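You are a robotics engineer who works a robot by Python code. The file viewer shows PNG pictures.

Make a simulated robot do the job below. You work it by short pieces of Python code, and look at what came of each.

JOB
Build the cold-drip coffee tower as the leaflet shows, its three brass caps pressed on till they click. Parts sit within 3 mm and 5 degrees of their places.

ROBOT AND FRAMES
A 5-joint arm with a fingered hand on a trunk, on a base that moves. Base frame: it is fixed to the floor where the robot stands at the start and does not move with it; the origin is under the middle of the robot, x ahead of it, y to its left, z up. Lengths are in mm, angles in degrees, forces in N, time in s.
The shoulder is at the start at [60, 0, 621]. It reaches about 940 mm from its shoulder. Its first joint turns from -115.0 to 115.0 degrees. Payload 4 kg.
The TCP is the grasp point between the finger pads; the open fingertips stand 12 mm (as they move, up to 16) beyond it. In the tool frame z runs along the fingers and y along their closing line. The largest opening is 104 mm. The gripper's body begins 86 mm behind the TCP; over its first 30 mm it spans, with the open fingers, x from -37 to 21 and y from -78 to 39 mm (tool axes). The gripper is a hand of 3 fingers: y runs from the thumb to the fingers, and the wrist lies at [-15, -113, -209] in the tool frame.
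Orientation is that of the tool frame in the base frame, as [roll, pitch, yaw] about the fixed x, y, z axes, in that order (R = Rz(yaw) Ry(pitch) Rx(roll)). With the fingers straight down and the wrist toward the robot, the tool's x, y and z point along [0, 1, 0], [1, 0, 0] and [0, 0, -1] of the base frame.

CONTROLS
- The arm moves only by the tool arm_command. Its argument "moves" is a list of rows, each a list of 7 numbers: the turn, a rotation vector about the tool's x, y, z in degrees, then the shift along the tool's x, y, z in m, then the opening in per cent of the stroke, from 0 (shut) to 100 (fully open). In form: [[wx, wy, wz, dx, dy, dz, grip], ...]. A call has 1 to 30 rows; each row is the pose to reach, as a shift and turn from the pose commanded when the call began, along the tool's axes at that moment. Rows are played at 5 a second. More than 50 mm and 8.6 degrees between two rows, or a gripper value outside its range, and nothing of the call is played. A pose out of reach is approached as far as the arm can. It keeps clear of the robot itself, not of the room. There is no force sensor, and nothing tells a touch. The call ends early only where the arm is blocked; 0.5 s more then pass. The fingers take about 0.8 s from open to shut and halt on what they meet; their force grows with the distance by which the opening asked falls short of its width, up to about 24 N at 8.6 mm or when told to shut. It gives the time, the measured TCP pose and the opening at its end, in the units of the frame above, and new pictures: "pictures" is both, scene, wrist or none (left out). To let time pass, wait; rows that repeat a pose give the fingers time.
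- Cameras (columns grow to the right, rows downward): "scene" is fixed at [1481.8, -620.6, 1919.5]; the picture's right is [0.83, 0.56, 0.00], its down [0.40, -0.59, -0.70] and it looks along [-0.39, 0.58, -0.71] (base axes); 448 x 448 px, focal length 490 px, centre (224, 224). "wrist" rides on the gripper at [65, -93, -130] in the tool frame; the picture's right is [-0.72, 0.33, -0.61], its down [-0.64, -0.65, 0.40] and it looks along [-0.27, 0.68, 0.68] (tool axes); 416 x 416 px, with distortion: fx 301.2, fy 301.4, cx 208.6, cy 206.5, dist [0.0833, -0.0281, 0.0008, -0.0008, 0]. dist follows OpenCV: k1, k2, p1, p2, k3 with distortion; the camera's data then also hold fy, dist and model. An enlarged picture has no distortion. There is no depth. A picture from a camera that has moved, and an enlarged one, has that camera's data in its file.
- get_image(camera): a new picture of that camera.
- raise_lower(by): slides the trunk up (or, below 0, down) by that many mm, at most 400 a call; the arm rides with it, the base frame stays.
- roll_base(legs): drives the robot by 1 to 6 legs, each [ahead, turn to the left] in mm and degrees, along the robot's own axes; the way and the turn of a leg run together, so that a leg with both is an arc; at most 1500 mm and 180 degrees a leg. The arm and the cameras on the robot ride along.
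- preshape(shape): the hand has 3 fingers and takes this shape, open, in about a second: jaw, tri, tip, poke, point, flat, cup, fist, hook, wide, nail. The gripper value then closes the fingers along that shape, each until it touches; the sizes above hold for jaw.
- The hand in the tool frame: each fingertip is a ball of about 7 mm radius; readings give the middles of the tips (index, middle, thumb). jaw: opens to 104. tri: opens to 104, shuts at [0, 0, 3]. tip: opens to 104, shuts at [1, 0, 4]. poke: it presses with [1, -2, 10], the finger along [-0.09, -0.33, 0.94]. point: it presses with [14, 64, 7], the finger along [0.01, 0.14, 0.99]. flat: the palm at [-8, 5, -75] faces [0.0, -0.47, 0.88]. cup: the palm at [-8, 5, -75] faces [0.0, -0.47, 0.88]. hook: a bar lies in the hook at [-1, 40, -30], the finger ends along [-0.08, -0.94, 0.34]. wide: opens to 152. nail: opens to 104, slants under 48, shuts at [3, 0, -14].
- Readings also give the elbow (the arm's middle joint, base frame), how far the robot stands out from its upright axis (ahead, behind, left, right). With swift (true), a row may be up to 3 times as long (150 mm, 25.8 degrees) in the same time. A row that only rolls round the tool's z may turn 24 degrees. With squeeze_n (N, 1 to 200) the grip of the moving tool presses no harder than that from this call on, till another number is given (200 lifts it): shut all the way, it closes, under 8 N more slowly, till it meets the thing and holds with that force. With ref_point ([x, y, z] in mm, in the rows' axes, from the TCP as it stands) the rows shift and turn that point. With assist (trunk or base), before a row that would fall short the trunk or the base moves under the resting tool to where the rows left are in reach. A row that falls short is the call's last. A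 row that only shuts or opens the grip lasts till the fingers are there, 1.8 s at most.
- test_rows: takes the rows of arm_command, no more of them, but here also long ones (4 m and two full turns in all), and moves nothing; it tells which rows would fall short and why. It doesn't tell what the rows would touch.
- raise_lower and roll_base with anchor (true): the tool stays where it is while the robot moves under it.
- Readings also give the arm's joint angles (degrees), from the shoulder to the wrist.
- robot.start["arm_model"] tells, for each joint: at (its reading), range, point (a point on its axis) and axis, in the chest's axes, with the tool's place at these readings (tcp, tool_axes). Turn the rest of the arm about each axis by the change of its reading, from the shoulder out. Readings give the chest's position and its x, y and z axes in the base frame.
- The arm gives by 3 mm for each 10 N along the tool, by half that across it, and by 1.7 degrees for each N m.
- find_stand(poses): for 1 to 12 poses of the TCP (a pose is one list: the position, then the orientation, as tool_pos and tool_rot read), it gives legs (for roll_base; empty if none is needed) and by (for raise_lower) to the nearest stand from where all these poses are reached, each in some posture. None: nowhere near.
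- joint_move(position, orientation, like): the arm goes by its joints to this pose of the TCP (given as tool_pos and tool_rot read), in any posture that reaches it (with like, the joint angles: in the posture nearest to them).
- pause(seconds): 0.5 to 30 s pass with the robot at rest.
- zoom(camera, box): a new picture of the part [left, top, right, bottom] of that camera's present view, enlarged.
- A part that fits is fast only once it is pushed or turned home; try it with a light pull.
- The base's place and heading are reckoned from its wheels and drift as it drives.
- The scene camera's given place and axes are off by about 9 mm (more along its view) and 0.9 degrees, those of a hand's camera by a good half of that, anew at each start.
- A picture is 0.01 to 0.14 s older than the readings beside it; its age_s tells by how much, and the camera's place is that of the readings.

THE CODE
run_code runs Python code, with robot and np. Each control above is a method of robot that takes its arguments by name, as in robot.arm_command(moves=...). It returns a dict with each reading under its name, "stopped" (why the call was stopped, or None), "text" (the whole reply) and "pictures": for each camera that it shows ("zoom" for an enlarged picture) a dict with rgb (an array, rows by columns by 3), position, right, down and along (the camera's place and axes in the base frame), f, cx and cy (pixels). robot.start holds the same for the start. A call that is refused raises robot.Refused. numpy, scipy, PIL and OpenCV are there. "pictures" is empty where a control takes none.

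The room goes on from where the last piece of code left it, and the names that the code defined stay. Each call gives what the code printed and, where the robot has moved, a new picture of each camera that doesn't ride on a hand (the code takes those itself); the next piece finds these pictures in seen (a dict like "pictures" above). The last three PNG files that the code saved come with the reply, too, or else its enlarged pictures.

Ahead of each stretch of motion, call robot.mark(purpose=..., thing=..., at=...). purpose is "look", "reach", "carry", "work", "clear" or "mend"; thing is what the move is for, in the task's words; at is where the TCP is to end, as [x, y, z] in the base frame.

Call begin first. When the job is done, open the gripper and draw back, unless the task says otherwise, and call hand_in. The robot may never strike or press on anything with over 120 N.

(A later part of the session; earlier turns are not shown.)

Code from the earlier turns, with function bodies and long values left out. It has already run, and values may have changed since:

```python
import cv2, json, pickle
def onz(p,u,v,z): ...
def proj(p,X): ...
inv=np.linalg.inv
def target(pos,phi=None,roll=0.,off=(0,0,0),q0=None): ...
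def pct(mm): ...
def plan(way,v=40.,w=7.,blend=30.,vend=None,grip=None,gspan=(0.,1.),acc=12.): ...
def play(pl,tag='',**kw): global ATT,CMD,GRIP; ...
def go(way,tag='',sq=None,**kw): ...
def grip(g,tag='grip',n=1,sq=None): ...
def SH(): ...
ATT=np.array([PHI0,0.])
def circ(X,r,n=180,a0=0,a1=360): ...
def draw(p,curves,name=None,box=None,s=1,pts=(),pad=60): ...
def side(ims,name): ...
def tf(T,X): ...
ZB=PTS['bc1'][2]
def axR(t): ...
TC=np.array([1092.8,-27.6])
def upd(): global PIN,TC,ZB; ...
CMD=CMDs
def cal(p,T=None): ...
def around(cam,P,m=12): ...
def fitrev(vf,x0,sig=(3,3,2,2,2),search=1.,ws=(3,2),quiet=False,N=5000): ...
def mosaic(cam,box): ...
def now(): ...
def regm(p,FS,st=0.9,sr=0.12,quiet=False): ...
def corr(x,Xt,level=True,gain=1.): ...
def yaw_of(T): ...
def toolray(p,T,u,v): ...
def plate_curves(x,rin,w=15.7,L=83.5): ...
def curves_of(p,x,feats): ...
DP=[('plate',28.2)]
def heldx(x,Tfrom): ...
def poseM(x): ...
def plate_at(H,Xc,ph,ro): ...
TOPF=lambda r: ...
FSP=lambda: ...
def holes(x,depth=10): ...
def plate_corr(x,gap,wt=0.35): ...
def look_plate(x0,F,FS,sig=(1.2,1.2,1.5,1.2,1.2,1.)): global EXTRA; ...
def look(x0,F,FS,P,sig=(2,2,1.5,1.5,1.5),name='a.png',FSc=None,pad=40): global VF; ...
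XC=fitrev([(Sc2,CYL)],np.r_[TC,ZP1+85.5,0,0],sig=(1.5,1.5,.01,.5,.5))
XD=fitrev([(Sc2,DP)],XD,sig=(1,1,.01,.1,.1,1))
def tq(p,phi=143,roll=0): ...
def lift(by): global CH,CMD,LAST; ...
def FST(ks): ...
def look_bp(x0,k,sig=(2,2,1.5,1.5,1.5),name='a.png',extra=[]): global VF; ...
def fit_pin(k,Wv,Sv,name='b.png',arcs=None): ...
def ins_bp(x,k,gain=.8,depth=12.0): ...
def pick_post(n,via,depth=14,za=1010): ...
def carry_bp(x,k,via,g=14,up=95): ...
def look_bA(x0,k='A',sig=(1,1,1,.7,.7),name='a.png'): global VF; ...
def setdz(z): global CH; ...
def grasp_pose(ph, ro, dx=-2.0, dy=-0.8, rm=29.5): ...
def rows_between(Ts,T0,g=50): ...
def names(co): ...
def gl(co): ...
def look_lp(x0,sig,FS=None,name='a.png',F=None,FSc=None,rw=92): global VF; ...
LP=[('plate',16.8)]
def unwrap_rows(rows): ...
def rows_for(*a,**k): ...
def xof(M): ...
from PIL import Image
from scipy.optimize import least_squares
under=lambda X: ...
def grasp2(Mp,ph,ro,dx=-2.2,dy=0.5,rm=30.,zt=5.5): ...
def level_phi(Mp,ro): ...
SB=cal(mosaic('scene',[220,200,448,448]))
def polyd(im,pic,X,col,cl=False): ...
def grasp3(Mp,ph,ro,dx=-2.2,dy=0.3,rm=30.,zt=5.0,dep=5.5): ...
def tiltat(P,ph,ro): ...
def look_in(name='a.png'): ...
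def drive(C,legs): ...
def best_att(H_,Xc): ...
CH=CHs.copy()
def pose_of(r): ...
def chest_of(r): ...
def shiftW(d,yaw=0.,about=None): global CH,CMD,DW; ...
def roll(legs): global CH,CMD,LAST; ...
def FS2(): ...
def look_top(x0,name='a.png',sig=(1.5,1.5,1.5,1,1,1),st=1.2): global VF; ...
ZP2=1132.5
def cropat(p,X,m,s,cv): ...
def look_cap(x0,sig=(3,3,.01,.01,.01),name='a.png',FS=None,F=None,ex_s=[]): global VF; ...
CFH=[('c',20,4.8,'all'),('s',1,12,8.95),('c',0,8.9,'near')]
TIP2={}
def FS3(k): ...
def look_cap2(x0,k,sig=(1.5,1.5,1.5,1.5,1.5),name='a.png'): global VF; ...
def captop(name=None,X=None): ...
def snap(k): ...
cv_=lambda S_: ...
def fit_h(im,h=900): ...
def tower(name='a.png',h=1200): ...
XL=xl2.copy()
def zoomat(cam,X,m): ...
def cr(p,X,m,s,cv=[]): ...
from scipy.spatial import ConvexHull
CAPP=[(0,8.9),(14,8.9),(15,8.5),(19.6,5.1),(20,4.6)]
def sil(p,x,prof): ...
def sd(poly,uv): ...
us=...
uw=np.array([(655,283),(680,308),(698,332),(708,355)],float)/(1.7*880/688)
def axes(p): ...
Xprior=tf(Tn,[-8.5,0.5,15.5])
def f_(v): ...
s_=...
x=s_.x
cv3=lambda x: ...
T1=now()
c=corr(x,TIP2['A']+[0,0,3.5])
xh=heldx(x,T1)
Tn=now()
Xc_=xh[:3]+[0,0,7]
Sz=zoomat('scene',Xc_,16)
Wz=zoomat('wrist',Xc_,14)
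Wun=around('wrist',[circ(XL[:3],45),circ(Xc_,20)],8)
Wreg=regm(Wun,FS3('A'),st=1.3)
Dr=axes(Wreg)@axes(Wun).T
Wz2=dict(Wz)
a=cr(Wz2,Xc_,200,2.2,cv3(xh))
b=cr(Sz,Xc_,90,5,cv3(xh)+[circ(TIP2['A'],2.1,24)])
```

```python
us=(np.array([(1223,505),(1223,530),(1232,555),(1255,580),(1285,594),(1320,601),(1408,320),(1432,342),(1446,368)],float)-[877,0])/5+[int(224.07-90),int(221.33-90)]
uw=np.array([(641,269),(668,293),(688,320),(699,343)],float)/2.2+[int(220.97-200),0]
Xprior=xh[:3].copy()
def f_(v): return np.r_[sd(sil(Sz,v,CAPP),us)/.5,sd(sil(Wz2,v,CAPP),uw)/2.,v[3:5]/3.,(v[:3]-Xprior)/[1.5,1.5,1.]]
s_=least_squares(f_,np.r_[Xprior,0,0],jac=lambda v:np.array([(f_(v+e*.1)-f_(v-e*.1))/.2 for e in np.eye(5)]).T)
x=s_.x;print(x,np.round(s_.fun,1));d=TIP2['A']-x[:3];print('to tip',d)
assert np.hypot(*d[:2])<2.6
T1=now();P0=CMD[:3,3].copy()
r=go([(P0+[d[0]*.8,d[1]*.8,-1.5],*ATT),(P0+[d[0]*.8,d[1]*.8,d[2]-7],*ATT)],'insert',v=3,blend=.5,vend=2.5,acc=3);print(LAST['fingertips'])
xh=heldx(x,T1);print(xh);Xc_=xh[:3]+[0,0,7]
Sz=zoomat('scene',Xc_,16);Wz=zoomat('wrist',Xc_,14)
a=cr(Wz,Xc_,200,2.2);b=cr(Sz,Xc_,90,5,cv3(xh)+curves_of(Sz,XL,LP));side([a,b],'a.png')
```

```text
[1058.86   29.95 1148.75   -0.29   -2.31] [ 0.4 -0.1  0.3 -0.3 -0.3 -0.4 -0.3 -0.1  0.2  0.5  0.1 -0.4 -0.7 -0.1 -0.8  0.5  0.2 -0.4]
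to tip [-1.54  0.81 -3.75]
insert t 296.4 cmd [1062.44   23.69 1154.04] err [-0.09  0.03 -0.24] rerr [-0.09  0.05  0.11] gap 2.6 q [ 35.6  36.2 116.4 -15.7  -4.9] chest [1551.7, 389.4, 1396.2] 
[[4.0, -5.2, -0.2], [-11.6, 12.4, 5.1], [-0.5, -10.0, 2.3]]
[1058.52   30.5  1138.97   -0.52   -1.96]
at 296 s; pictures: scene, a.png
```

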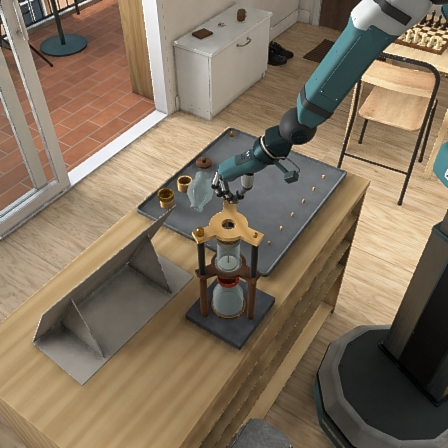

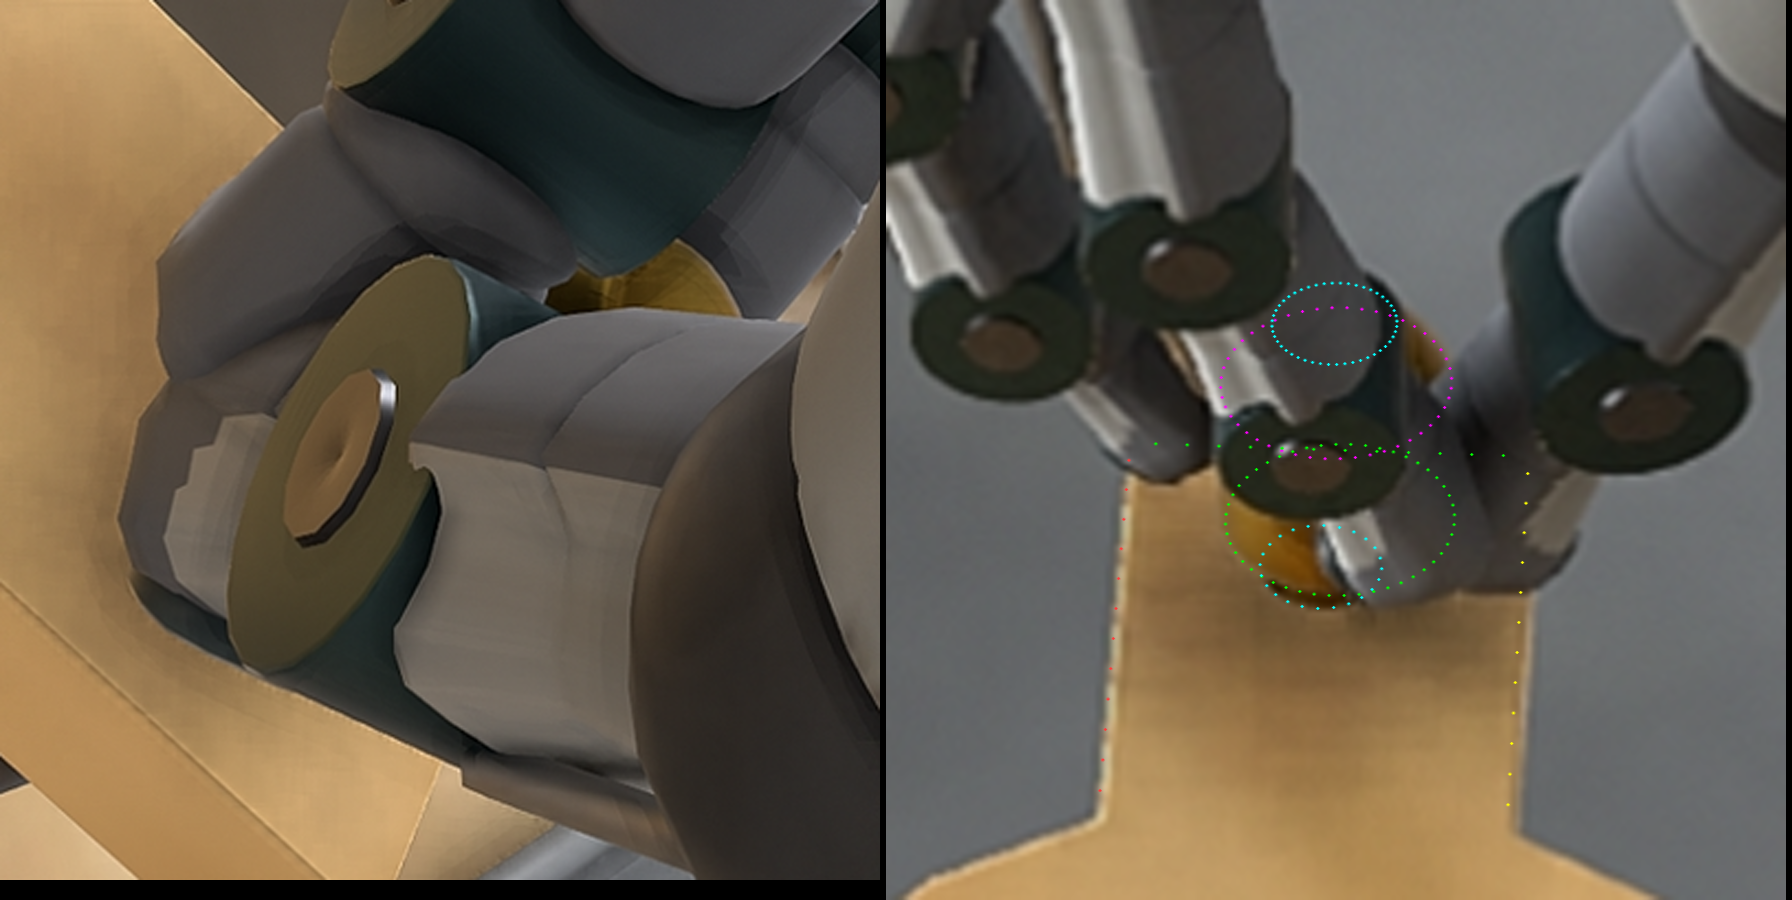

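```python
P0=CMD[:3,3].copy()
r=go([(P0+[-0.5,0,-1.5],*ATT)],'lower',v=2,vend=2)
robot.mark(purpose='mend',thing='brass cap',at=list(CMD[:3,3]))
r=grip(pct(34),'open')
CFA=[('c',20,4.8,'all'),('s',1,12,8.95),('c',0,8.9,'near')]
x=look_cap2(np.r_[TIP2['A'][:2],ZP2+2,0,0],'A',sig=(1,1,2,1.5,1.5))
a_,b_,c_=None,None,None
St=around('scene',[circ(XL[:3],95)],6);xl2=fitrev([(St,LP)],XL,sig=(.7,.7,.01,.01,.01,.5))
```

```text
lower t 296.8 cmd [1061.94   23.69 1152.54] err [-1.19 -0.09 -0.14] rerr [-0.09  0.05  0.14] gap 2.6 q [ 35.6  36.4 116.2 -15.7  -4.9] chest [1551.6, 389.4, 1396.2] 
open t 298.1 cmd [1061.94   23.69 1152.54] err [-0.89 -0.28 -0.84] rerr [-0.09  0.05  0.14] gap 33.5 q [ 35.6  36.5 116.1 -15.8  -4.9] chest [1551.7, 389.4, 1396.2] 
tips [[5.9, 22.7, 4.3], [-10.1, 23.6, 3.9], [0.2, -24.7, 2.6]]
  regm [ 0.05 -0.09 -0.24 -1.07  1.13 -2.61] 64/150
fit [1056.88   31.3  1134.39   -0.21    0.16] ['44/69', '34/69']
in tool [-8.98 -2.77 18.46] to tip [ 0.44 -0.54 10.61] gap to plate 1.8901184637493316
fit [1094.06  -28.17 1132.5    -0.     -0.   -117.51] ['109/240']
at 298 s; pictures: scene, a.png
```

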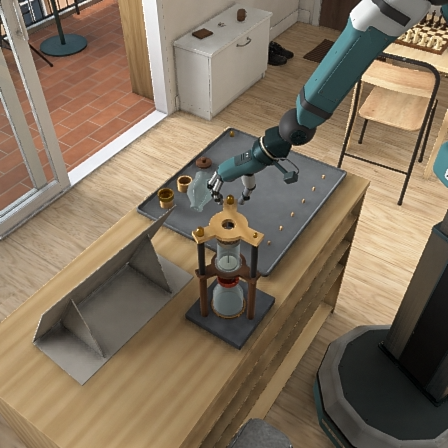

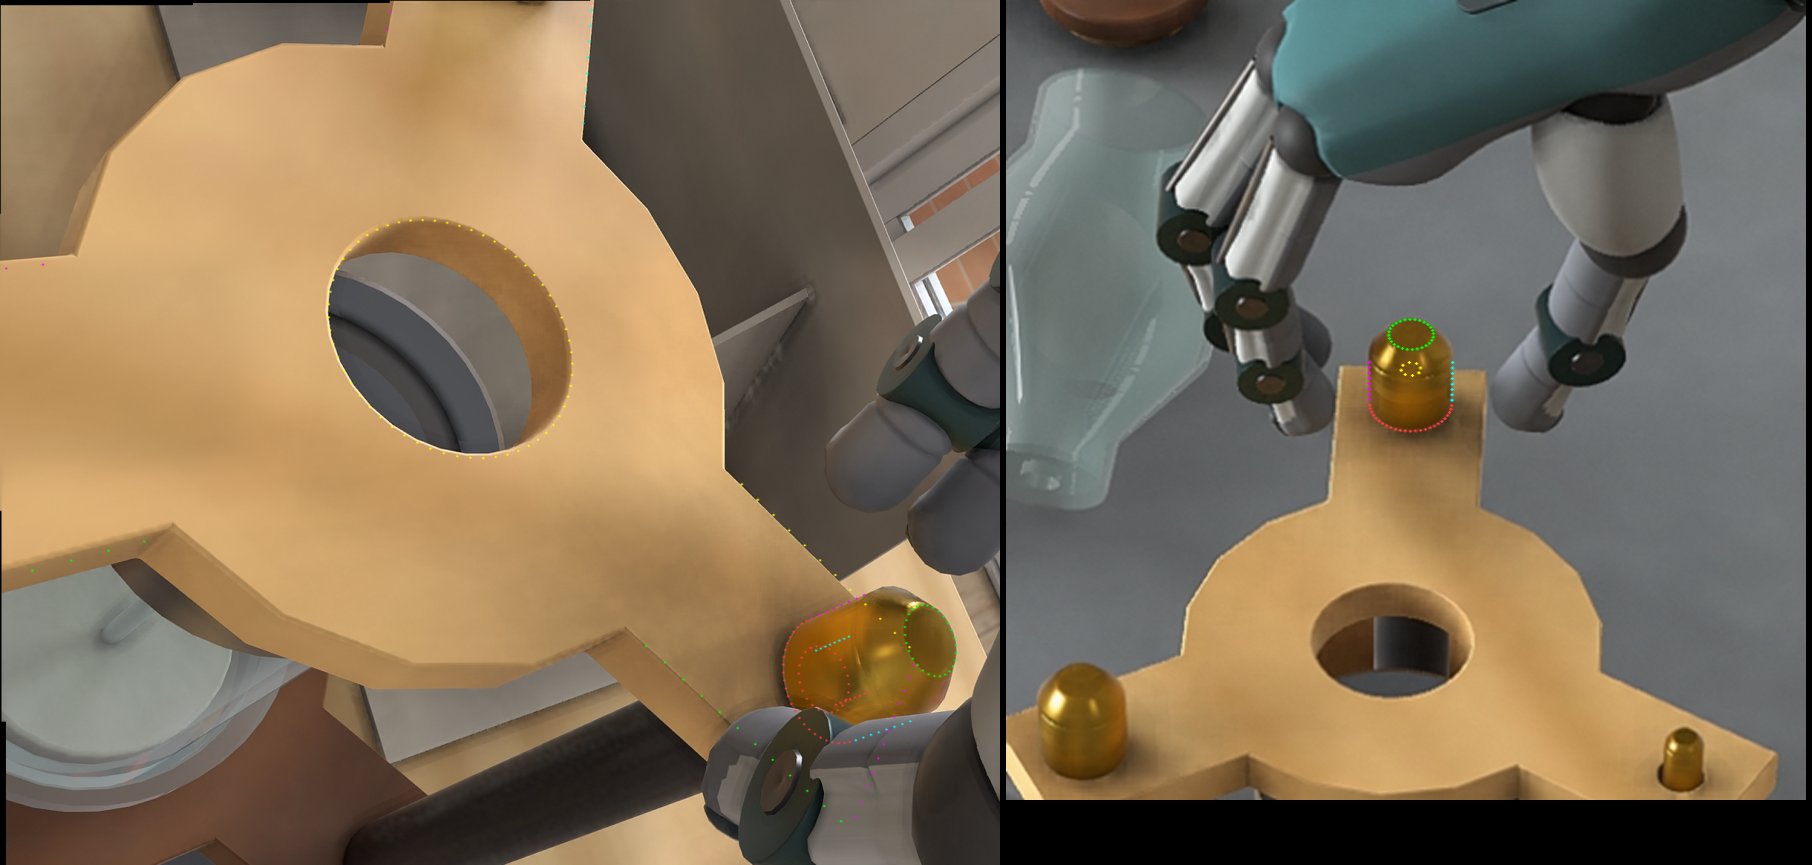

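```python
def camshift(k):
    Wun=around('wrist',[circ(XL[:3],45),circ(np.r_[TIP2[k][:2],ZP2],26)],8);Wreg=regm(Wun,[(XL,LP)],st=1.3)
    X_=np.r_[TIP2[k][:2],ZP2+10];loc=axes(Wreg).T@(X_-np.array(Wreg['position']));Xu=np.array(Wun['position'])+axes(Wun)@loc
    return X_-Xu
sh=camshift('A');print(sh);shiftW(sh)
print('in tool',tf(inv(now()),x[:3]))
OFFP=np.array([-1.6,0.3,15.6])
Tn=now();bias=Tn[:3,3]-CMD[:3,3];G=target(x[:3],141.,0.,off=OFFP)[0][:3,3]-bias*.6;print(G,CMD[:3,3],bias)
r=go([(G,141.,0.)],'centre',v=4,w=2,vend=3)
sh=camshift('A');print(sh);print('in tool',tf(inv(now()),x[:3]-sh))
xw,xs=look_cap(x,sig=(1,1,.01,.01,.01),F=CFA)
```

```text
regm [ 0.06 -0.1  -0.27 -0.9   1.16 -2.92] 67/134
[2.99 0.99 0.59]
in tool [-9.86  0.16 19.41]
[1058.4    30.97 1149.98] [1064.93   24.69 1153.13] [ 0.04 -1.02 -0.02]
centre t 299.2 cmd [1058.4    30.97 1149.98] err [-1.51 -0.53 -0.49] rerr [-0.13  0.04  0.34] gap 35.0 q [ 36.8  37.2 113.1  -9.5  -0.1] chest [1551.6, 389.5, 1396.2] 
  regm [ 0.02 -0.02 -0.1   0.41  0.29 -0.28] 61/130
[0.   0.44 0.33]
in tool [-1.45  0.49 16.37]
fit [1057.28   31.67 1134.39   -0.21    0.16] ['58/69']
fit [1056.63   31.47 1134.39   -0.21    0.16] ['39/69']
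wrist: in tool [-1.95 -0.25 16.01]
at 299 s; pictures: scene, a.png
```

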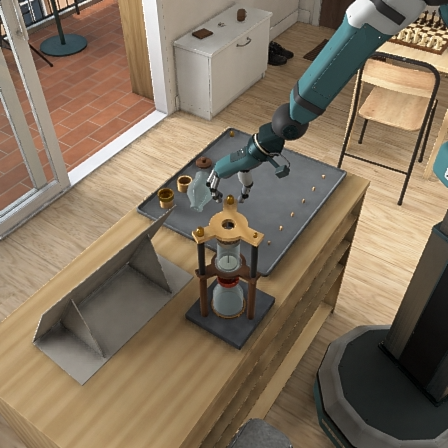

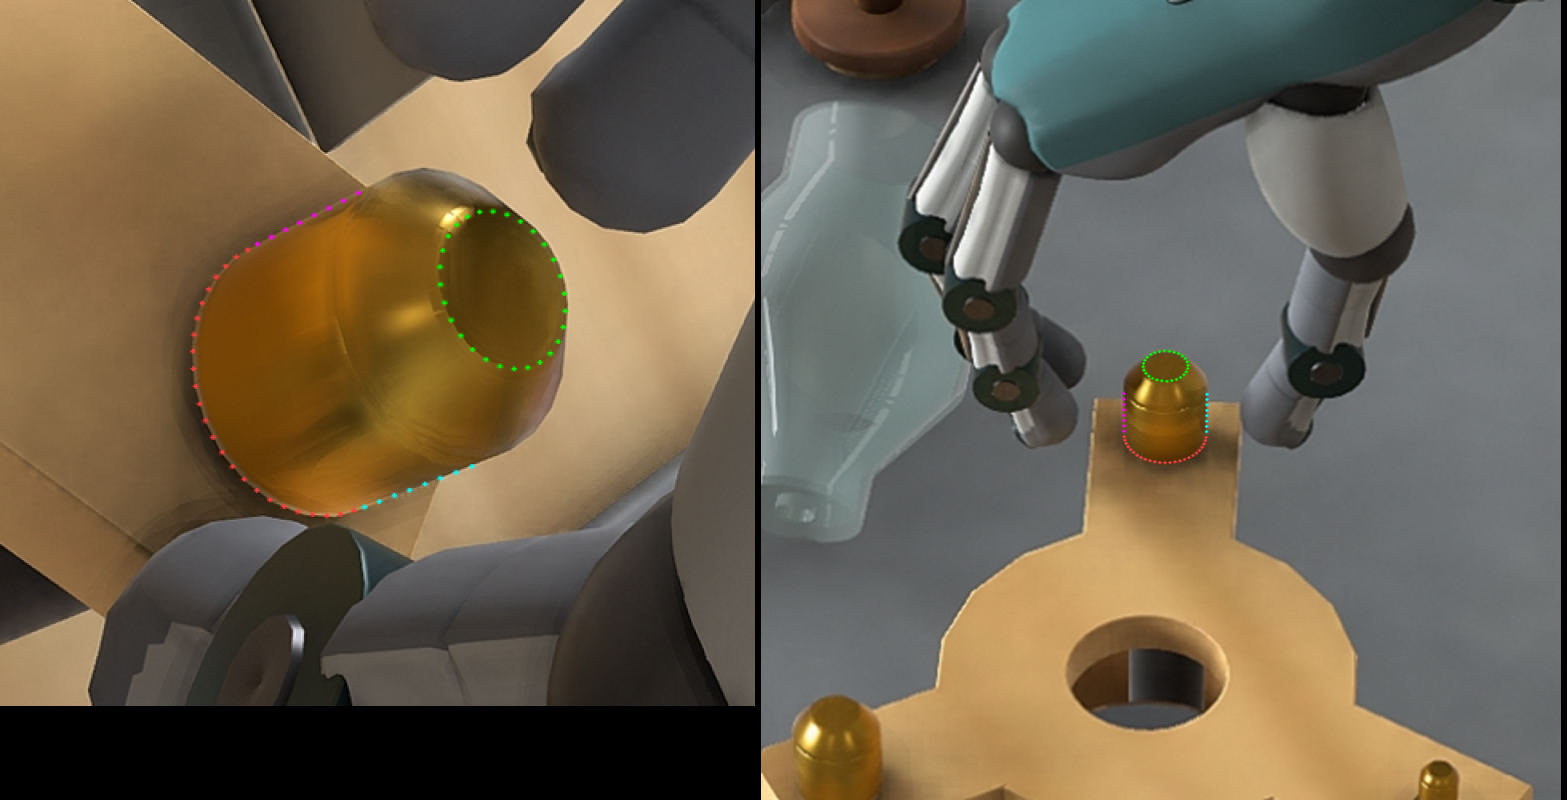

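```python
XA2=np.r_[TIP2['A'][:2],ZP2+1.5]
g0=captop(X=XA2)[0]
r=grip(0,sq=16)
St=around('scene',[circ(XL[:3],95)],6);xl2=fitrev([(St,LP)],XL,sig=(1.5,1.5,.01,.01,.01,.8));print('tower shift',xl2-XL)
assert np.hypot(*(xl2-XL)[:2])<3
robot.mark(purpose='work',thing='brass cap',at=list(CMD[:3,3]-[0,0,2]))
P0=CMD[:3,3].copy();ZN=P0[2]
r=go([(P0+[0,0,-7],*ATT)],'press',v=2.5,vend=2,acc=3,sq=20);print(LAST['fingertips'])
x=look_cap2(x,'A',sig=(1.5,1.5,1.5,1.5,1.5))
g1=captop(X=np.r_[x[:2],ZP2+1])[0];print(g0,g1)
```

```text
grip t 300.7 cmd [1058.4    30.97 1149.98] err [-1.61 -0.53 -0.39] rerr [-0.04  0.09  0.24] gap 12.2 q [ 36.8  37.2 113.1  -9.5  -0.1] chest [1551.6, 389.3, 1396.1] 
tips [[6.0, 10.1, 4.4], [-11.7, 8.0, 3.7], [0.3, -17.4, 2.6]]
fit [1094.22  -27.84 1132.5    -0.     -0.   -117.72] ['100/240']
tower shift [ 0.07  0.23 -0.    0.   -0.   -0.33]
press t 301.9 cmd [1058.4    30.97 1142.98] err [-1.42  0.47  4.11] rerr [-0.04  0.09  0.24] gap 8.0 q [ 36.8  37.7 112.9  -9.8  -0.1] chest [1551.0, 388.7, 1395.7] 
[[5.0, 7.9, 3.7], [-11.4, 7.9, 4.4], [-0.2, -15.1, 3.6]]
  regm [ 0.01 -0.05  0.04 -1.36 -0.5  -0.69] 64/146
fit [1058.42   32.42 1133.96   -0.07    1.11] ['42/69', '11/69']
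in tool [-1.75 -1.93 13.42] to tip [-1.1  -1.66 11.04] gap to plate 1.4594533536587733
2.5225089904056404 1.441814317138551
at 302 s; pictures: scene, a.png
```

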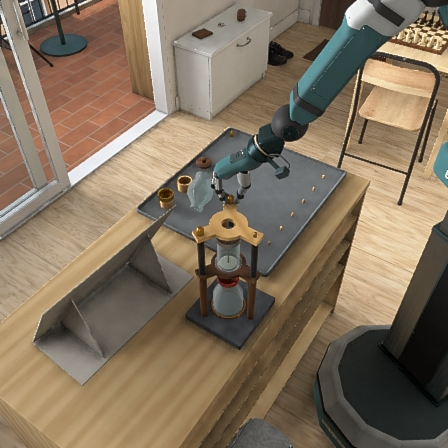

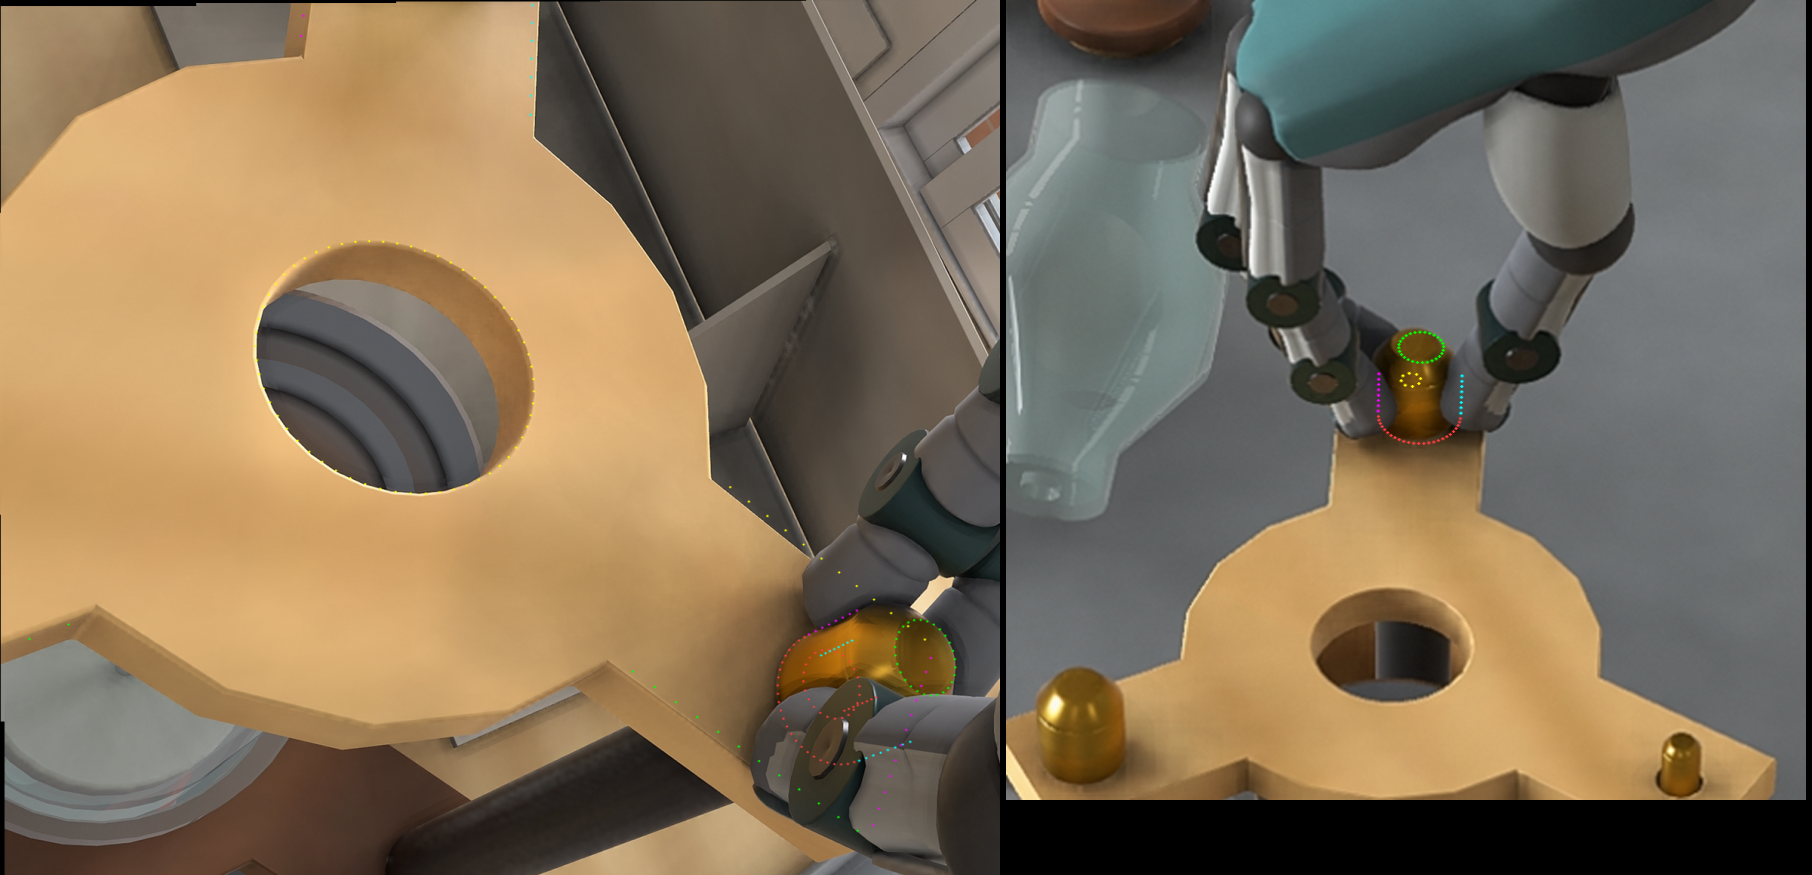

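```python
def snap(k):
    return around('scene',[circ(np.r_[TIP2[k][:2],ZP2-20],26),circ(np.r_[TIP2[k][:2],ZP2+32],22),circ(XL[:3],20)],4)
def pulltest(k,z):
    Sa=snap(k)
    go([(np.r_[CMD[:2,3],z],*ATT)],'pull',v=3,vend=2,acc=3);print(LAST['fingertips'])
    Sb=snap(k)
    cv_=lambda S_:curves_of(S_,XL,LP)+curves_of(S_,np.r_[TIP2[k][:2],ZP2+.7,0,0],CFH)
    a=fit_h(draw(Sa,cv_(Sa),box=[0,0,9999,9999],s=2),880);b=fit_h(draw(Sb,cv_(Sb),box=[0,0,9999,9999],s=2),880)
    im=np.hstack([a,b]);s=min(1,1850/im.shape[1]);Image.fromarray(cv2.resize(im,None,fx=s,fy=s,interpolation=cv2.INTER_AREA)).save('a.png')
pulltest('A',1151.3)
```

```text
pull t 303.1 cmd [1058.4    30.97 1151.3 ] err [-0.93  0.98 -1.21] rerr [ 0.06 -0.08  0.24] gap 7.7 q [ 36.8  37.1 113.   -9.   -0.1] chest [1551.0, 388.4, 1395.5] 
[[5.8, 8.4, 3.6], [-11.6, 7.0, 2.9], [-0.2, -15.1, 3.6]]
at 303 s; pictures: scene, a.png
```

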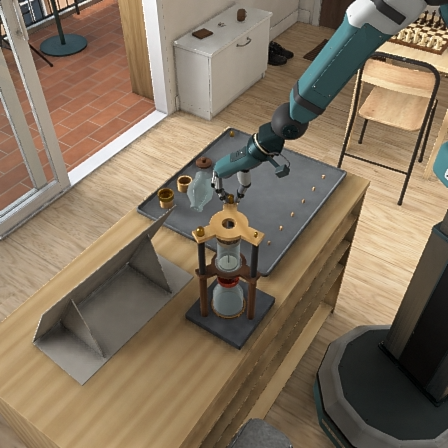

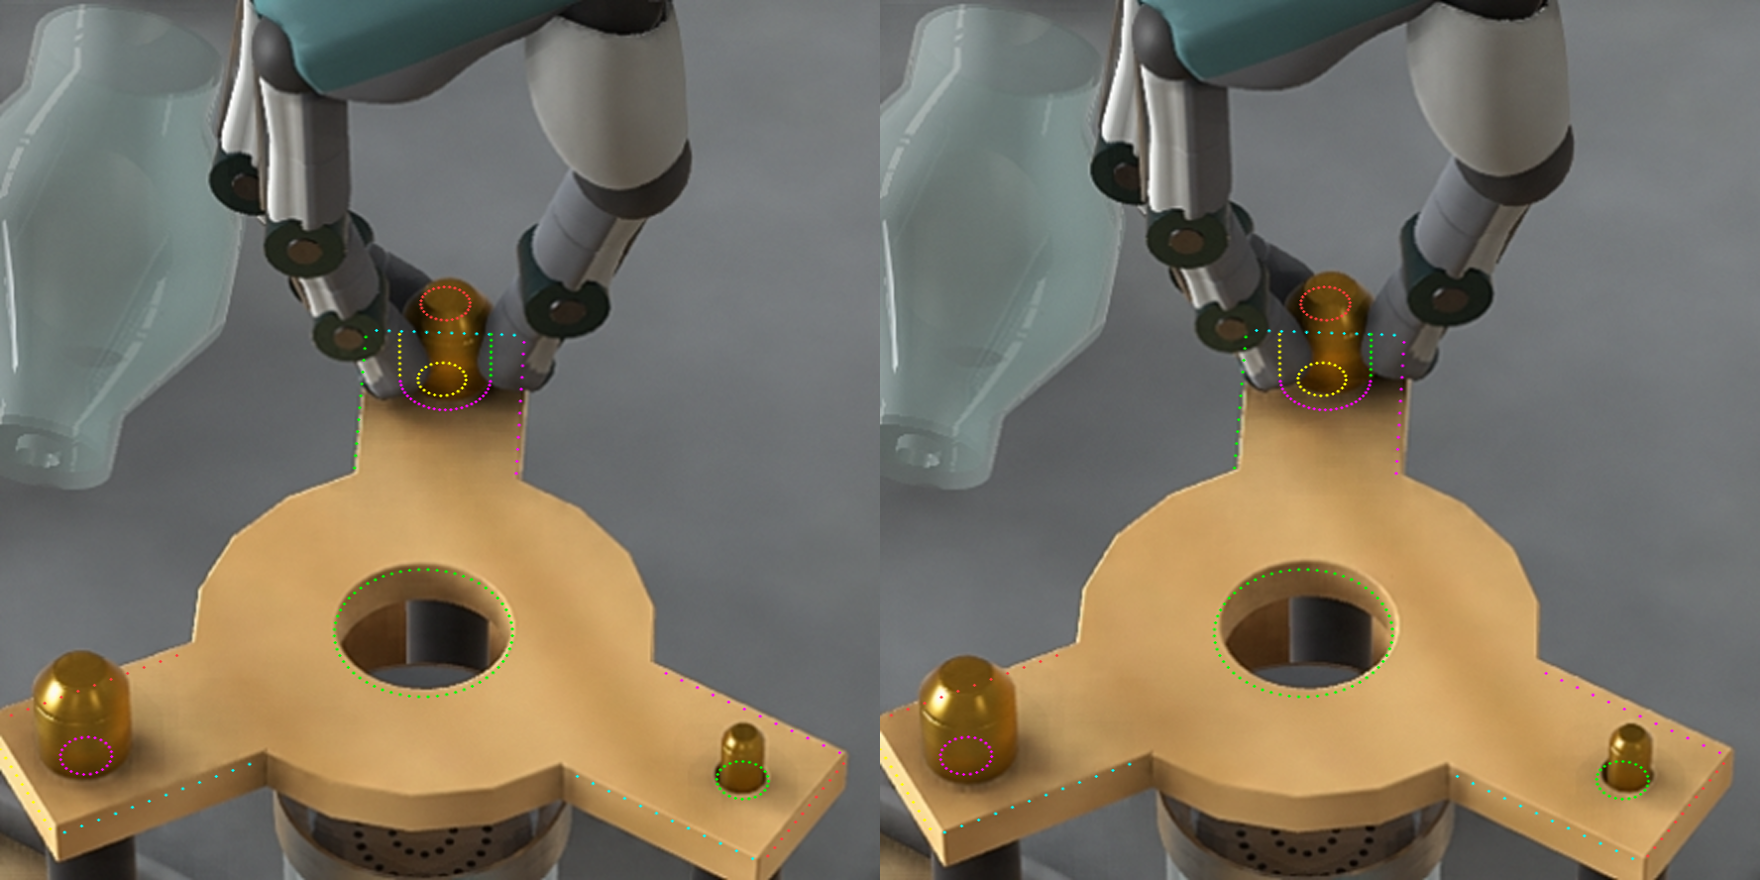

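```python
Wp=VF[0]
Wn=around('wrist',[circ(x[:3]-[0,0,10],26),circ(x[:3]+[0,0,25],22),circ(XL[:3],45),circ(np.r_[TIP2['A'][:2],ZP2],26)],8)
Xn=tf(now(),[-1.7,-1,10])
def crw(p,u,m,s): return draw(p,[],box=[int(u[0]-m),int(u[1]-m),int(u[0]+m),int(u[1]+m)],s=s)
print(Wp['cx'],Wp['cy'],Wn['cx'],Wn['cy'],Wp['f'],Wn['f'])
un=np.ravel(proj(Wn,Xn))-[120,40];up_=un+[Wp['cx']-Wn['cx'],Wp['cy']-Wn['cy']]
a=crw(Wp,up_,260,1.7);b=crw(Wn,un,260,1.7);print(a.shape,b.shape);side([a,b],'a.png')
xa=fitrev([(Wn,LP),(around('scene',[circ(XL[:3],95)],6),LP)],XL+[0,0,1,0,0,0],sig=(1.5,1.5,1.5,1.2,1.2,.8))
print({k:round(float(min([tf(poseM(xa),[70*np.cos(t),70*np.sin(t),0]) for t in np.radians([0,120,240])],key=lambda h:np.linalg.norm(h[:2]-TIP2[k][:2]))[2]-ZP2),1) for k in 'ABC'})
```

```text
1215.0887101070914 491.11315946429545 1215.3312706710767 479.12266450040613 1800.0 1800.0
(884, 884, 3) (884, 884, 3)
fit [1093.97  -26.55 1133.46   -0.37    0.23 -117.53] ['74/240', '97/240']
{'A': 0.7, 'B': 1.5, 'C': 0.7}
at 303 s; pictures: a.png
```

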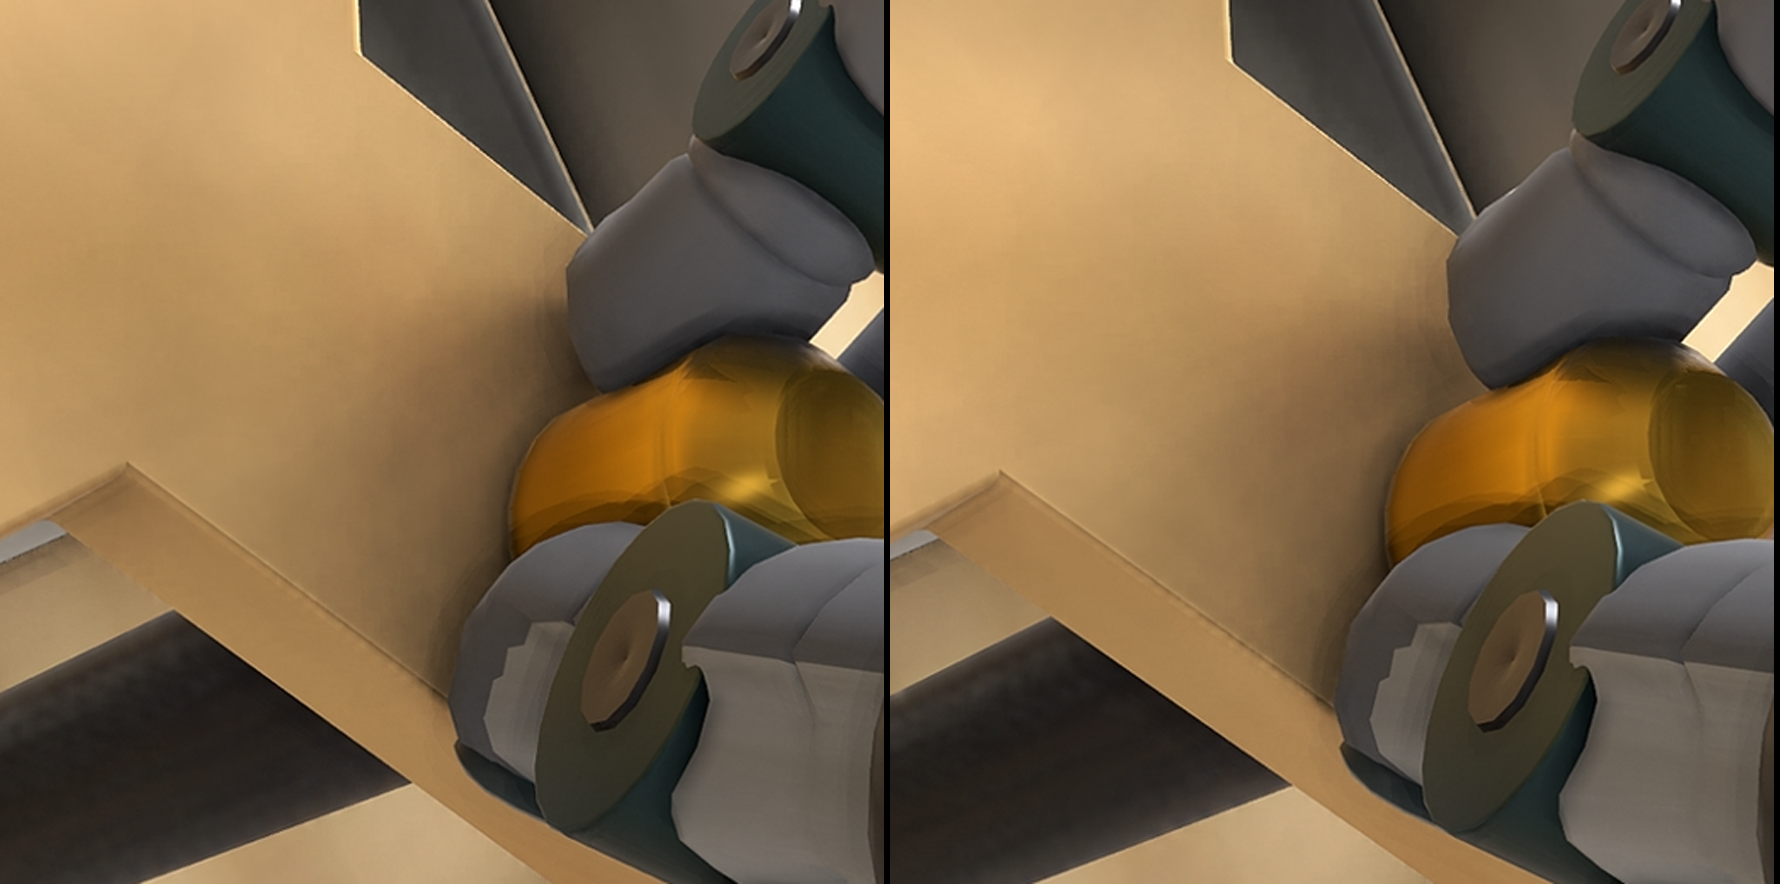

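```python
def letgo(dz,lat=(0,0)):
    P0=CMD[:3,3].copy();P1=P0+[lat[0],lat[1],-dz]
    go([(P1,*ATT)],'set down',v=2,vend=2)
    robot.mark(purpose='clear',thing='brass cap',at=list(P1+[0,0,30]))
    Ts_=[target(P1+[0,0,z_],*ATT)[0] for z_ in (0.3,2,6,14,24,30)];gs_=[pct(g_) for g_ in (19,22,26,30,34,36)]
    ys_=[np.r_[T_[:3,3],ATT] for T_ in Ts_]
    pl0=plan([(P1+[0,0,30],*ATT)],v=8);print([type(a) for a in pl0],[len(a) if hasattr(a,'__len__') else a for a in pl0])
    return Ts_,gs_,ys_,pl0
Ts_,gs_,ys_,pl0=letgo(1.3,(0,-1))
print(pl0[1],pl0[2],pl0[3])
```

```text
set down t 303.8 cmd [1058.4    29.97 1150.  ] err [-1.62  0.87 -0.71] rerr [ 0.06 -0.08  0.15] gap 8.1 q [ 36.8  37.5 112.7  -9.   -0.1] chest [1550.9, 388.3, 1395.6] 
[<class 'list'>, <class 'list'>, <class 'numpy.ndarray'>, <class 'numpy.ndarray'>] [4, 4, 4, 4]
[np.float64(0.0), np.float64(0.0), np.float64(0.0), np.float64(0.0)] [[1058.4    29.97 1157.49  141.      0.  ]
 [1058.4    29.97 1165.    141.      0.  ]
 [1058.4    29.97 1172.51  141.      0.  ]
 [1058.4    29.97 1180.    141.      0.  ]] [[ 36.87  35.93 113.32  -8.25   0.  ]
 [ 36.87  34.91 113.42  -7.33   0.  ]
 [ 36.87  33.9  113.5   -6.4    0.  ]
 [ 36.87  32.9  113.55  -5.45   0.  ]]
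at 304 s; pictures: scene
```

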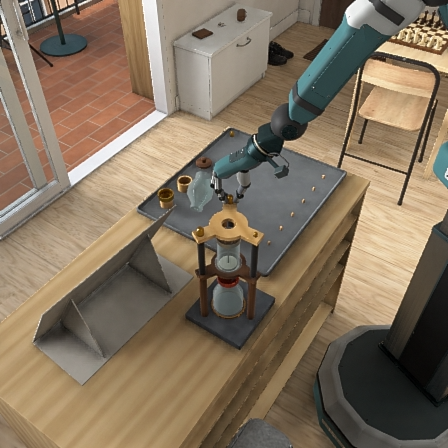

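```python
def rise_open(top=45):
    P1=CMD[:3,3].copy();zs_=(0,2.5,8,18,32,top);gs_=[pct(g_) for g_ in (19,22,27,32,36,36)]
    R_=[target(P1+[0,0,z_],*ATT) for z_ in zs_];Ts_=[a for a,b in R_];Ts_[0]=CMD.copy()
    return play((Ts_,gs_,np.array([np.r_[T_[:3,3],ATT] for T_ in Ts_]),np.array([b for a,b in R_])),'let go')
r=rise_open()
def tower(name='a.png',h=1100):
    St=around('scene',[circ(np.r_[TC[:2],810],130),circ(XL[:3]+[0,0,30],110)],6)
    a=fitrev([(St,LP)],XL,sig=(1.2,1.2,.01,.2,.2,.8));b=fitrev([(St,DP)],np.array(XD),sig=(.8,.8,.01,.1,.1,.6))
    c=fitrev([(St,[('c',-85.5,33,(-70,70)),('s',-75,-30,27)])],np.r_[XC[:3],0,0],sig=(1.5,1.5,.01,.3,.3))
    print('light off centre',a[:2]-TC,a[5]%120,'dark',b[:2]-TC,b[5]%120,'cyl',c[:2]-TC)
    ex=curves_of(St,a,LP)+curves_of(St,b,DP)+curves_of(St,c,[('c',-85.5,33,(-70,70)),('s',-75,-30,27)])+[c_ for xx,ft in FSP()[2:] for c_ in curves_of(St,np.array(xx,float),ft)]+[circ(np.r_[PIN[k][:2],ZB],10,30) for k in 'BC']
    Image.fromarray(fit_h(draw(St,ex,pad=60),h)).save(name);return a,b,c
xl3,xd3,xc3=tower()
print('gaps',captop(X=np.r_[TIP2['A'][:2],ZP2+1])[0],captop(X=np.r_[TIP2['B'][:2],ZP2+1])[0])
x=look_cap2(np.r_[TIP2['A'][:2],ZP2+.8,0,0],'A',sig=(1,1,1,1,1),name='b.png')
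```

```text
let go t 306.1 cmd [1058.4    29.97 1195.  ] err [-0.51  0.68 -0.61] rerr [ 0.06 -0.08  0.15] gap 36.4 q [ 36.8  31.2 113.5  -3.6  -0.1] chest [1551.1, 388.4, 1395.5] 
fit [1093.79  -28.03 1132.5    -0.02   -0.06 -117.38] ['119/240']
fit [1093.99  -28.18  997.8    -0.     -0.1   121.2 ] ['80/240']
fit [1093.63  -28.61 1083.3    -0.02    0.03] ['106/106']
light off centre [0.58 0.14] 2.61722916121947 dark [ 0.78 -0.01] 1.1999595966535281 cyl [ 0.43 -0.44]
gaps 1.6169663955720353 0.3874882862467075
  regm [ 0.14 -0.05 -0.29  0.12 -0.44 -1.08] 83/143
fit [1056.57   31.98 1132.85   -0.51    0.44] ['60/69', '59/69']
in tool [-2.95 -0.46 62.11] to tip [ 0.75 -1.21 12.15] gap to plate 0.35069616101304746
at 306 s; pictures: scene, a.png, b.png
```

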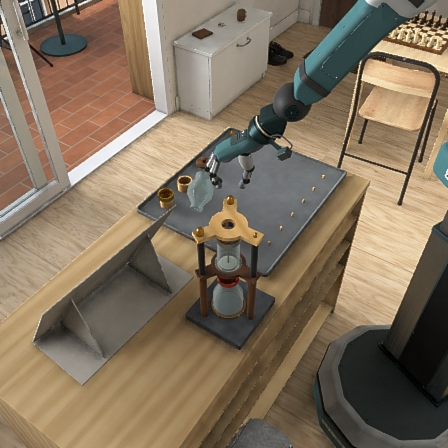

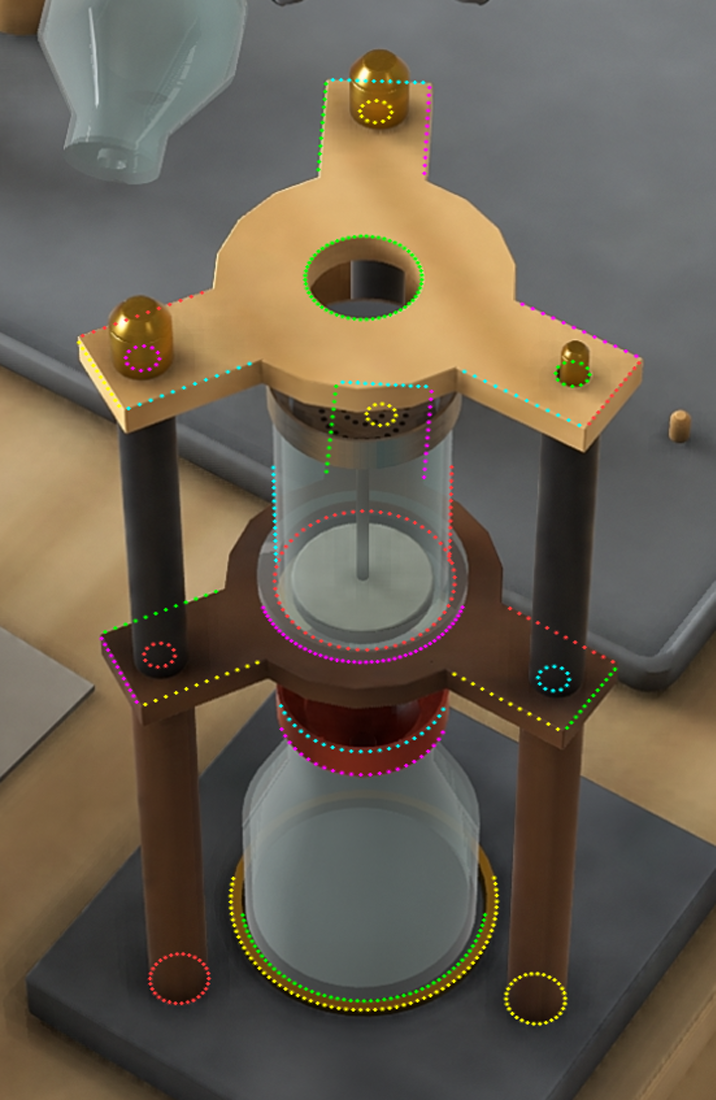

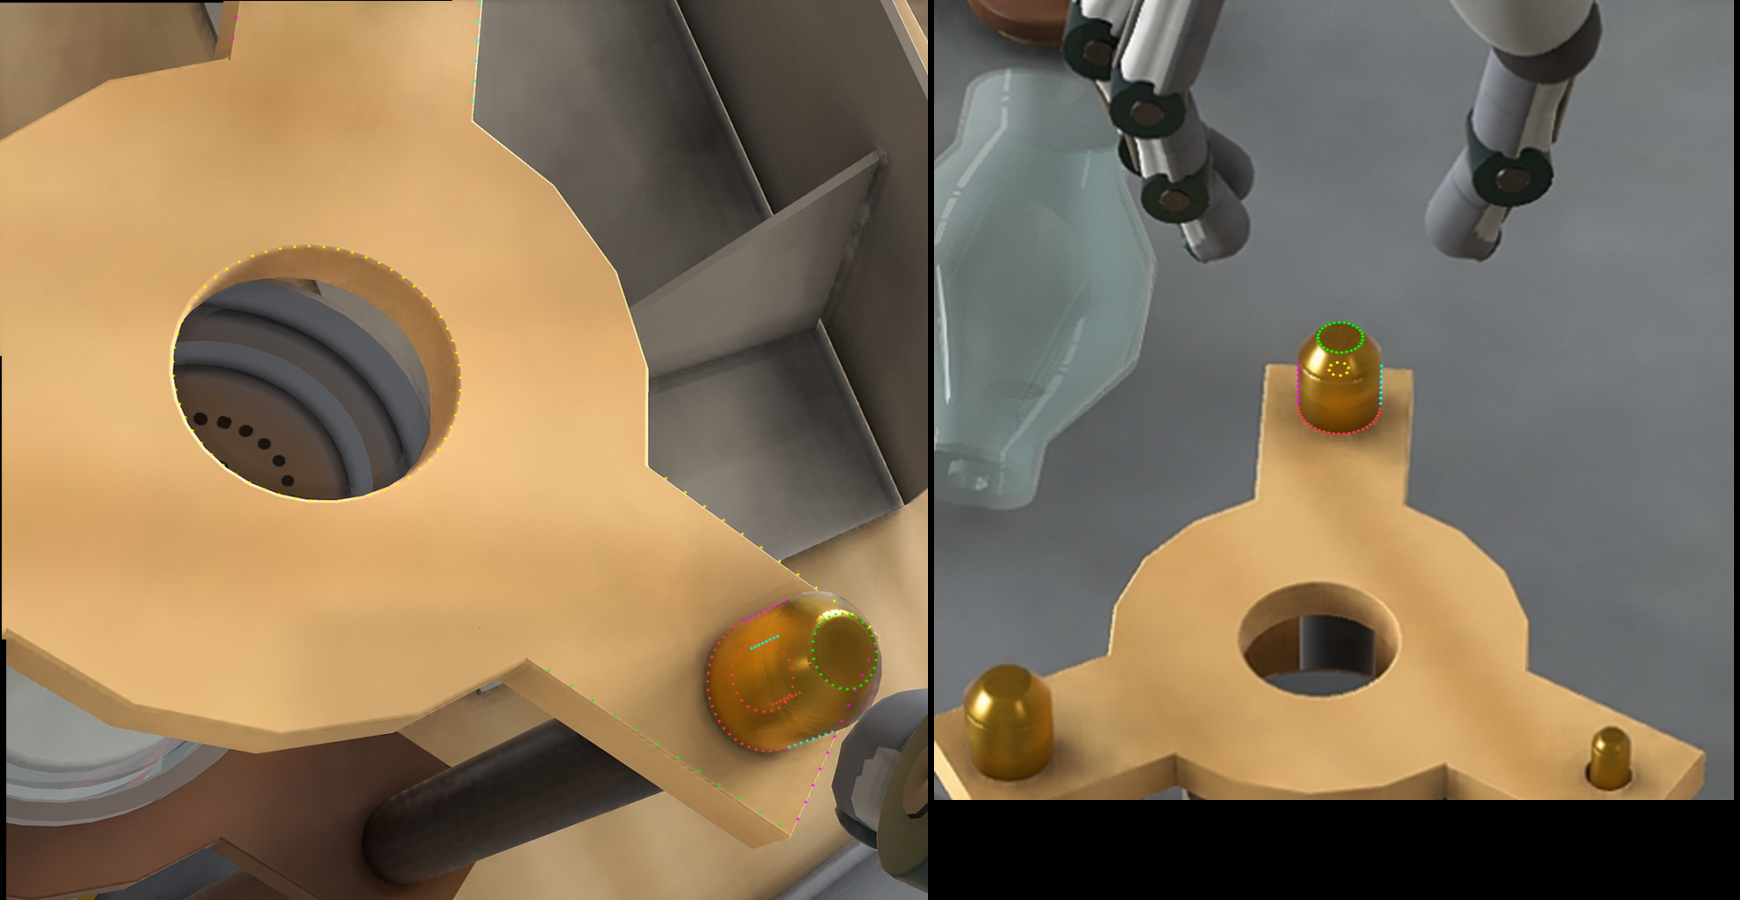

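```python
XL=xl3.copy();XL[3:5]=0
print(CH[:3,3],np.degrees(np.arctan2(CH[1,0],CH[0,0])))
Sq=cal(mosaic('scene',[125,115,250,240]));S_left=Sq
Image.fromarray(cv2.resize(Sq['rgb'],None,fx=2,fy=2,interpolation=cv2.INTER_CUBIC)).save('a.png')
Se=cal(mosaic('scene',[230,150,400,448]))
print('table edge',[onz(SB,u/.75,v/.75,797) for u,v in ((120,672),(300,440),(520,130))])
CHs=CH.copy()
h0=np.degrees(np.arctan2(CH[1,0],CH[0,0]));hf=-170.
A_=np.array([[-np.cos(np.radians(h0)),np.cos(np.radians(hf))],[-np.sin(np.radians(h0)),np.sin(np.radians(hf))]])
s12=np.linalg.solve(A_,np.array([1491,490])-CH[:2,3]);legs=[[-float(s12[0]),0],[0,float(hf-h0)],[float(s12[1]),0]];print(legs)
CH=drive(CHs,legs);CH[2,3]=1110;print(CH[:3,3],SH())
for p_,ph,ro in [((641,632,823),140,0),((641,632,850),140,0),((641,632,900),140,0),((688,184,850),143,0),((688,184,930),143,0),((655,425,835),141,0),((774,269,850),143,-5),((1165,-25,1190),140,0),((1094,-28,1320),143,0),((1094,-28,1200),105,-80),((1094,-28,1260),105,-80)]:
    print(p_,tq(p_,ph,ro))
CH=CHs.copy()
```

```text
[1559.15  384.83 1395.39] -112.58518799713838
table edge [array([1201.32,  -98.96,  797.  ]), array([1201.5 ,   99.31,  797.  ]), array([1190.1 ,  418.37,  797.  ])]
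[[-136.96580651758333, 0], [0, -57.41481200286162], [122.6189664760324, 0]]
[1491.  490. 1110.] [1431.91  479.58 1110.  ]
(641, 632, 823) (array([22., 80., 33., 27.,  0.]), np.float64(0.0))
(641, 632, 850) (array([22., 76., 36., 28.,  0.]), np.float64(0.0))
(641, 632, 900) (array([22., 71., 38., 31.,  0.]), np.float64(0.0))
(688, 184, 850) (array([-11.,  78.,  31.,  34.,   0.]), np.float64(0.0))
(688, 184, 930) (array([-11.,  71.,  32.,  40.,   0.]), np.float64(0.0))
(655, 425, 835) (array([ 7., 71., 49., 21.,  0.]), np.float64(0.0))
(774, 269, 850) (array([-7., 54., 80.,  9., -5.]), np.float64(0.0))
(1165, -25, 1190) (array([-51.,   9.,  94.,  37.,   0.]), np.float64(0.0))
(1094, -28, 1320) (array([-45.,  22.,  55.,  66.,   0.]), np.float64(0.0))
(1094, -28, 1200) (array([-49.,   6., 118., -18., -80.]), np.float64(0.0))
(1094, -28, 1260) (array([-49.,   2., 112.,  -8., -80.]), np.float64(0.0))
at 306 s; pictures: a.png
```

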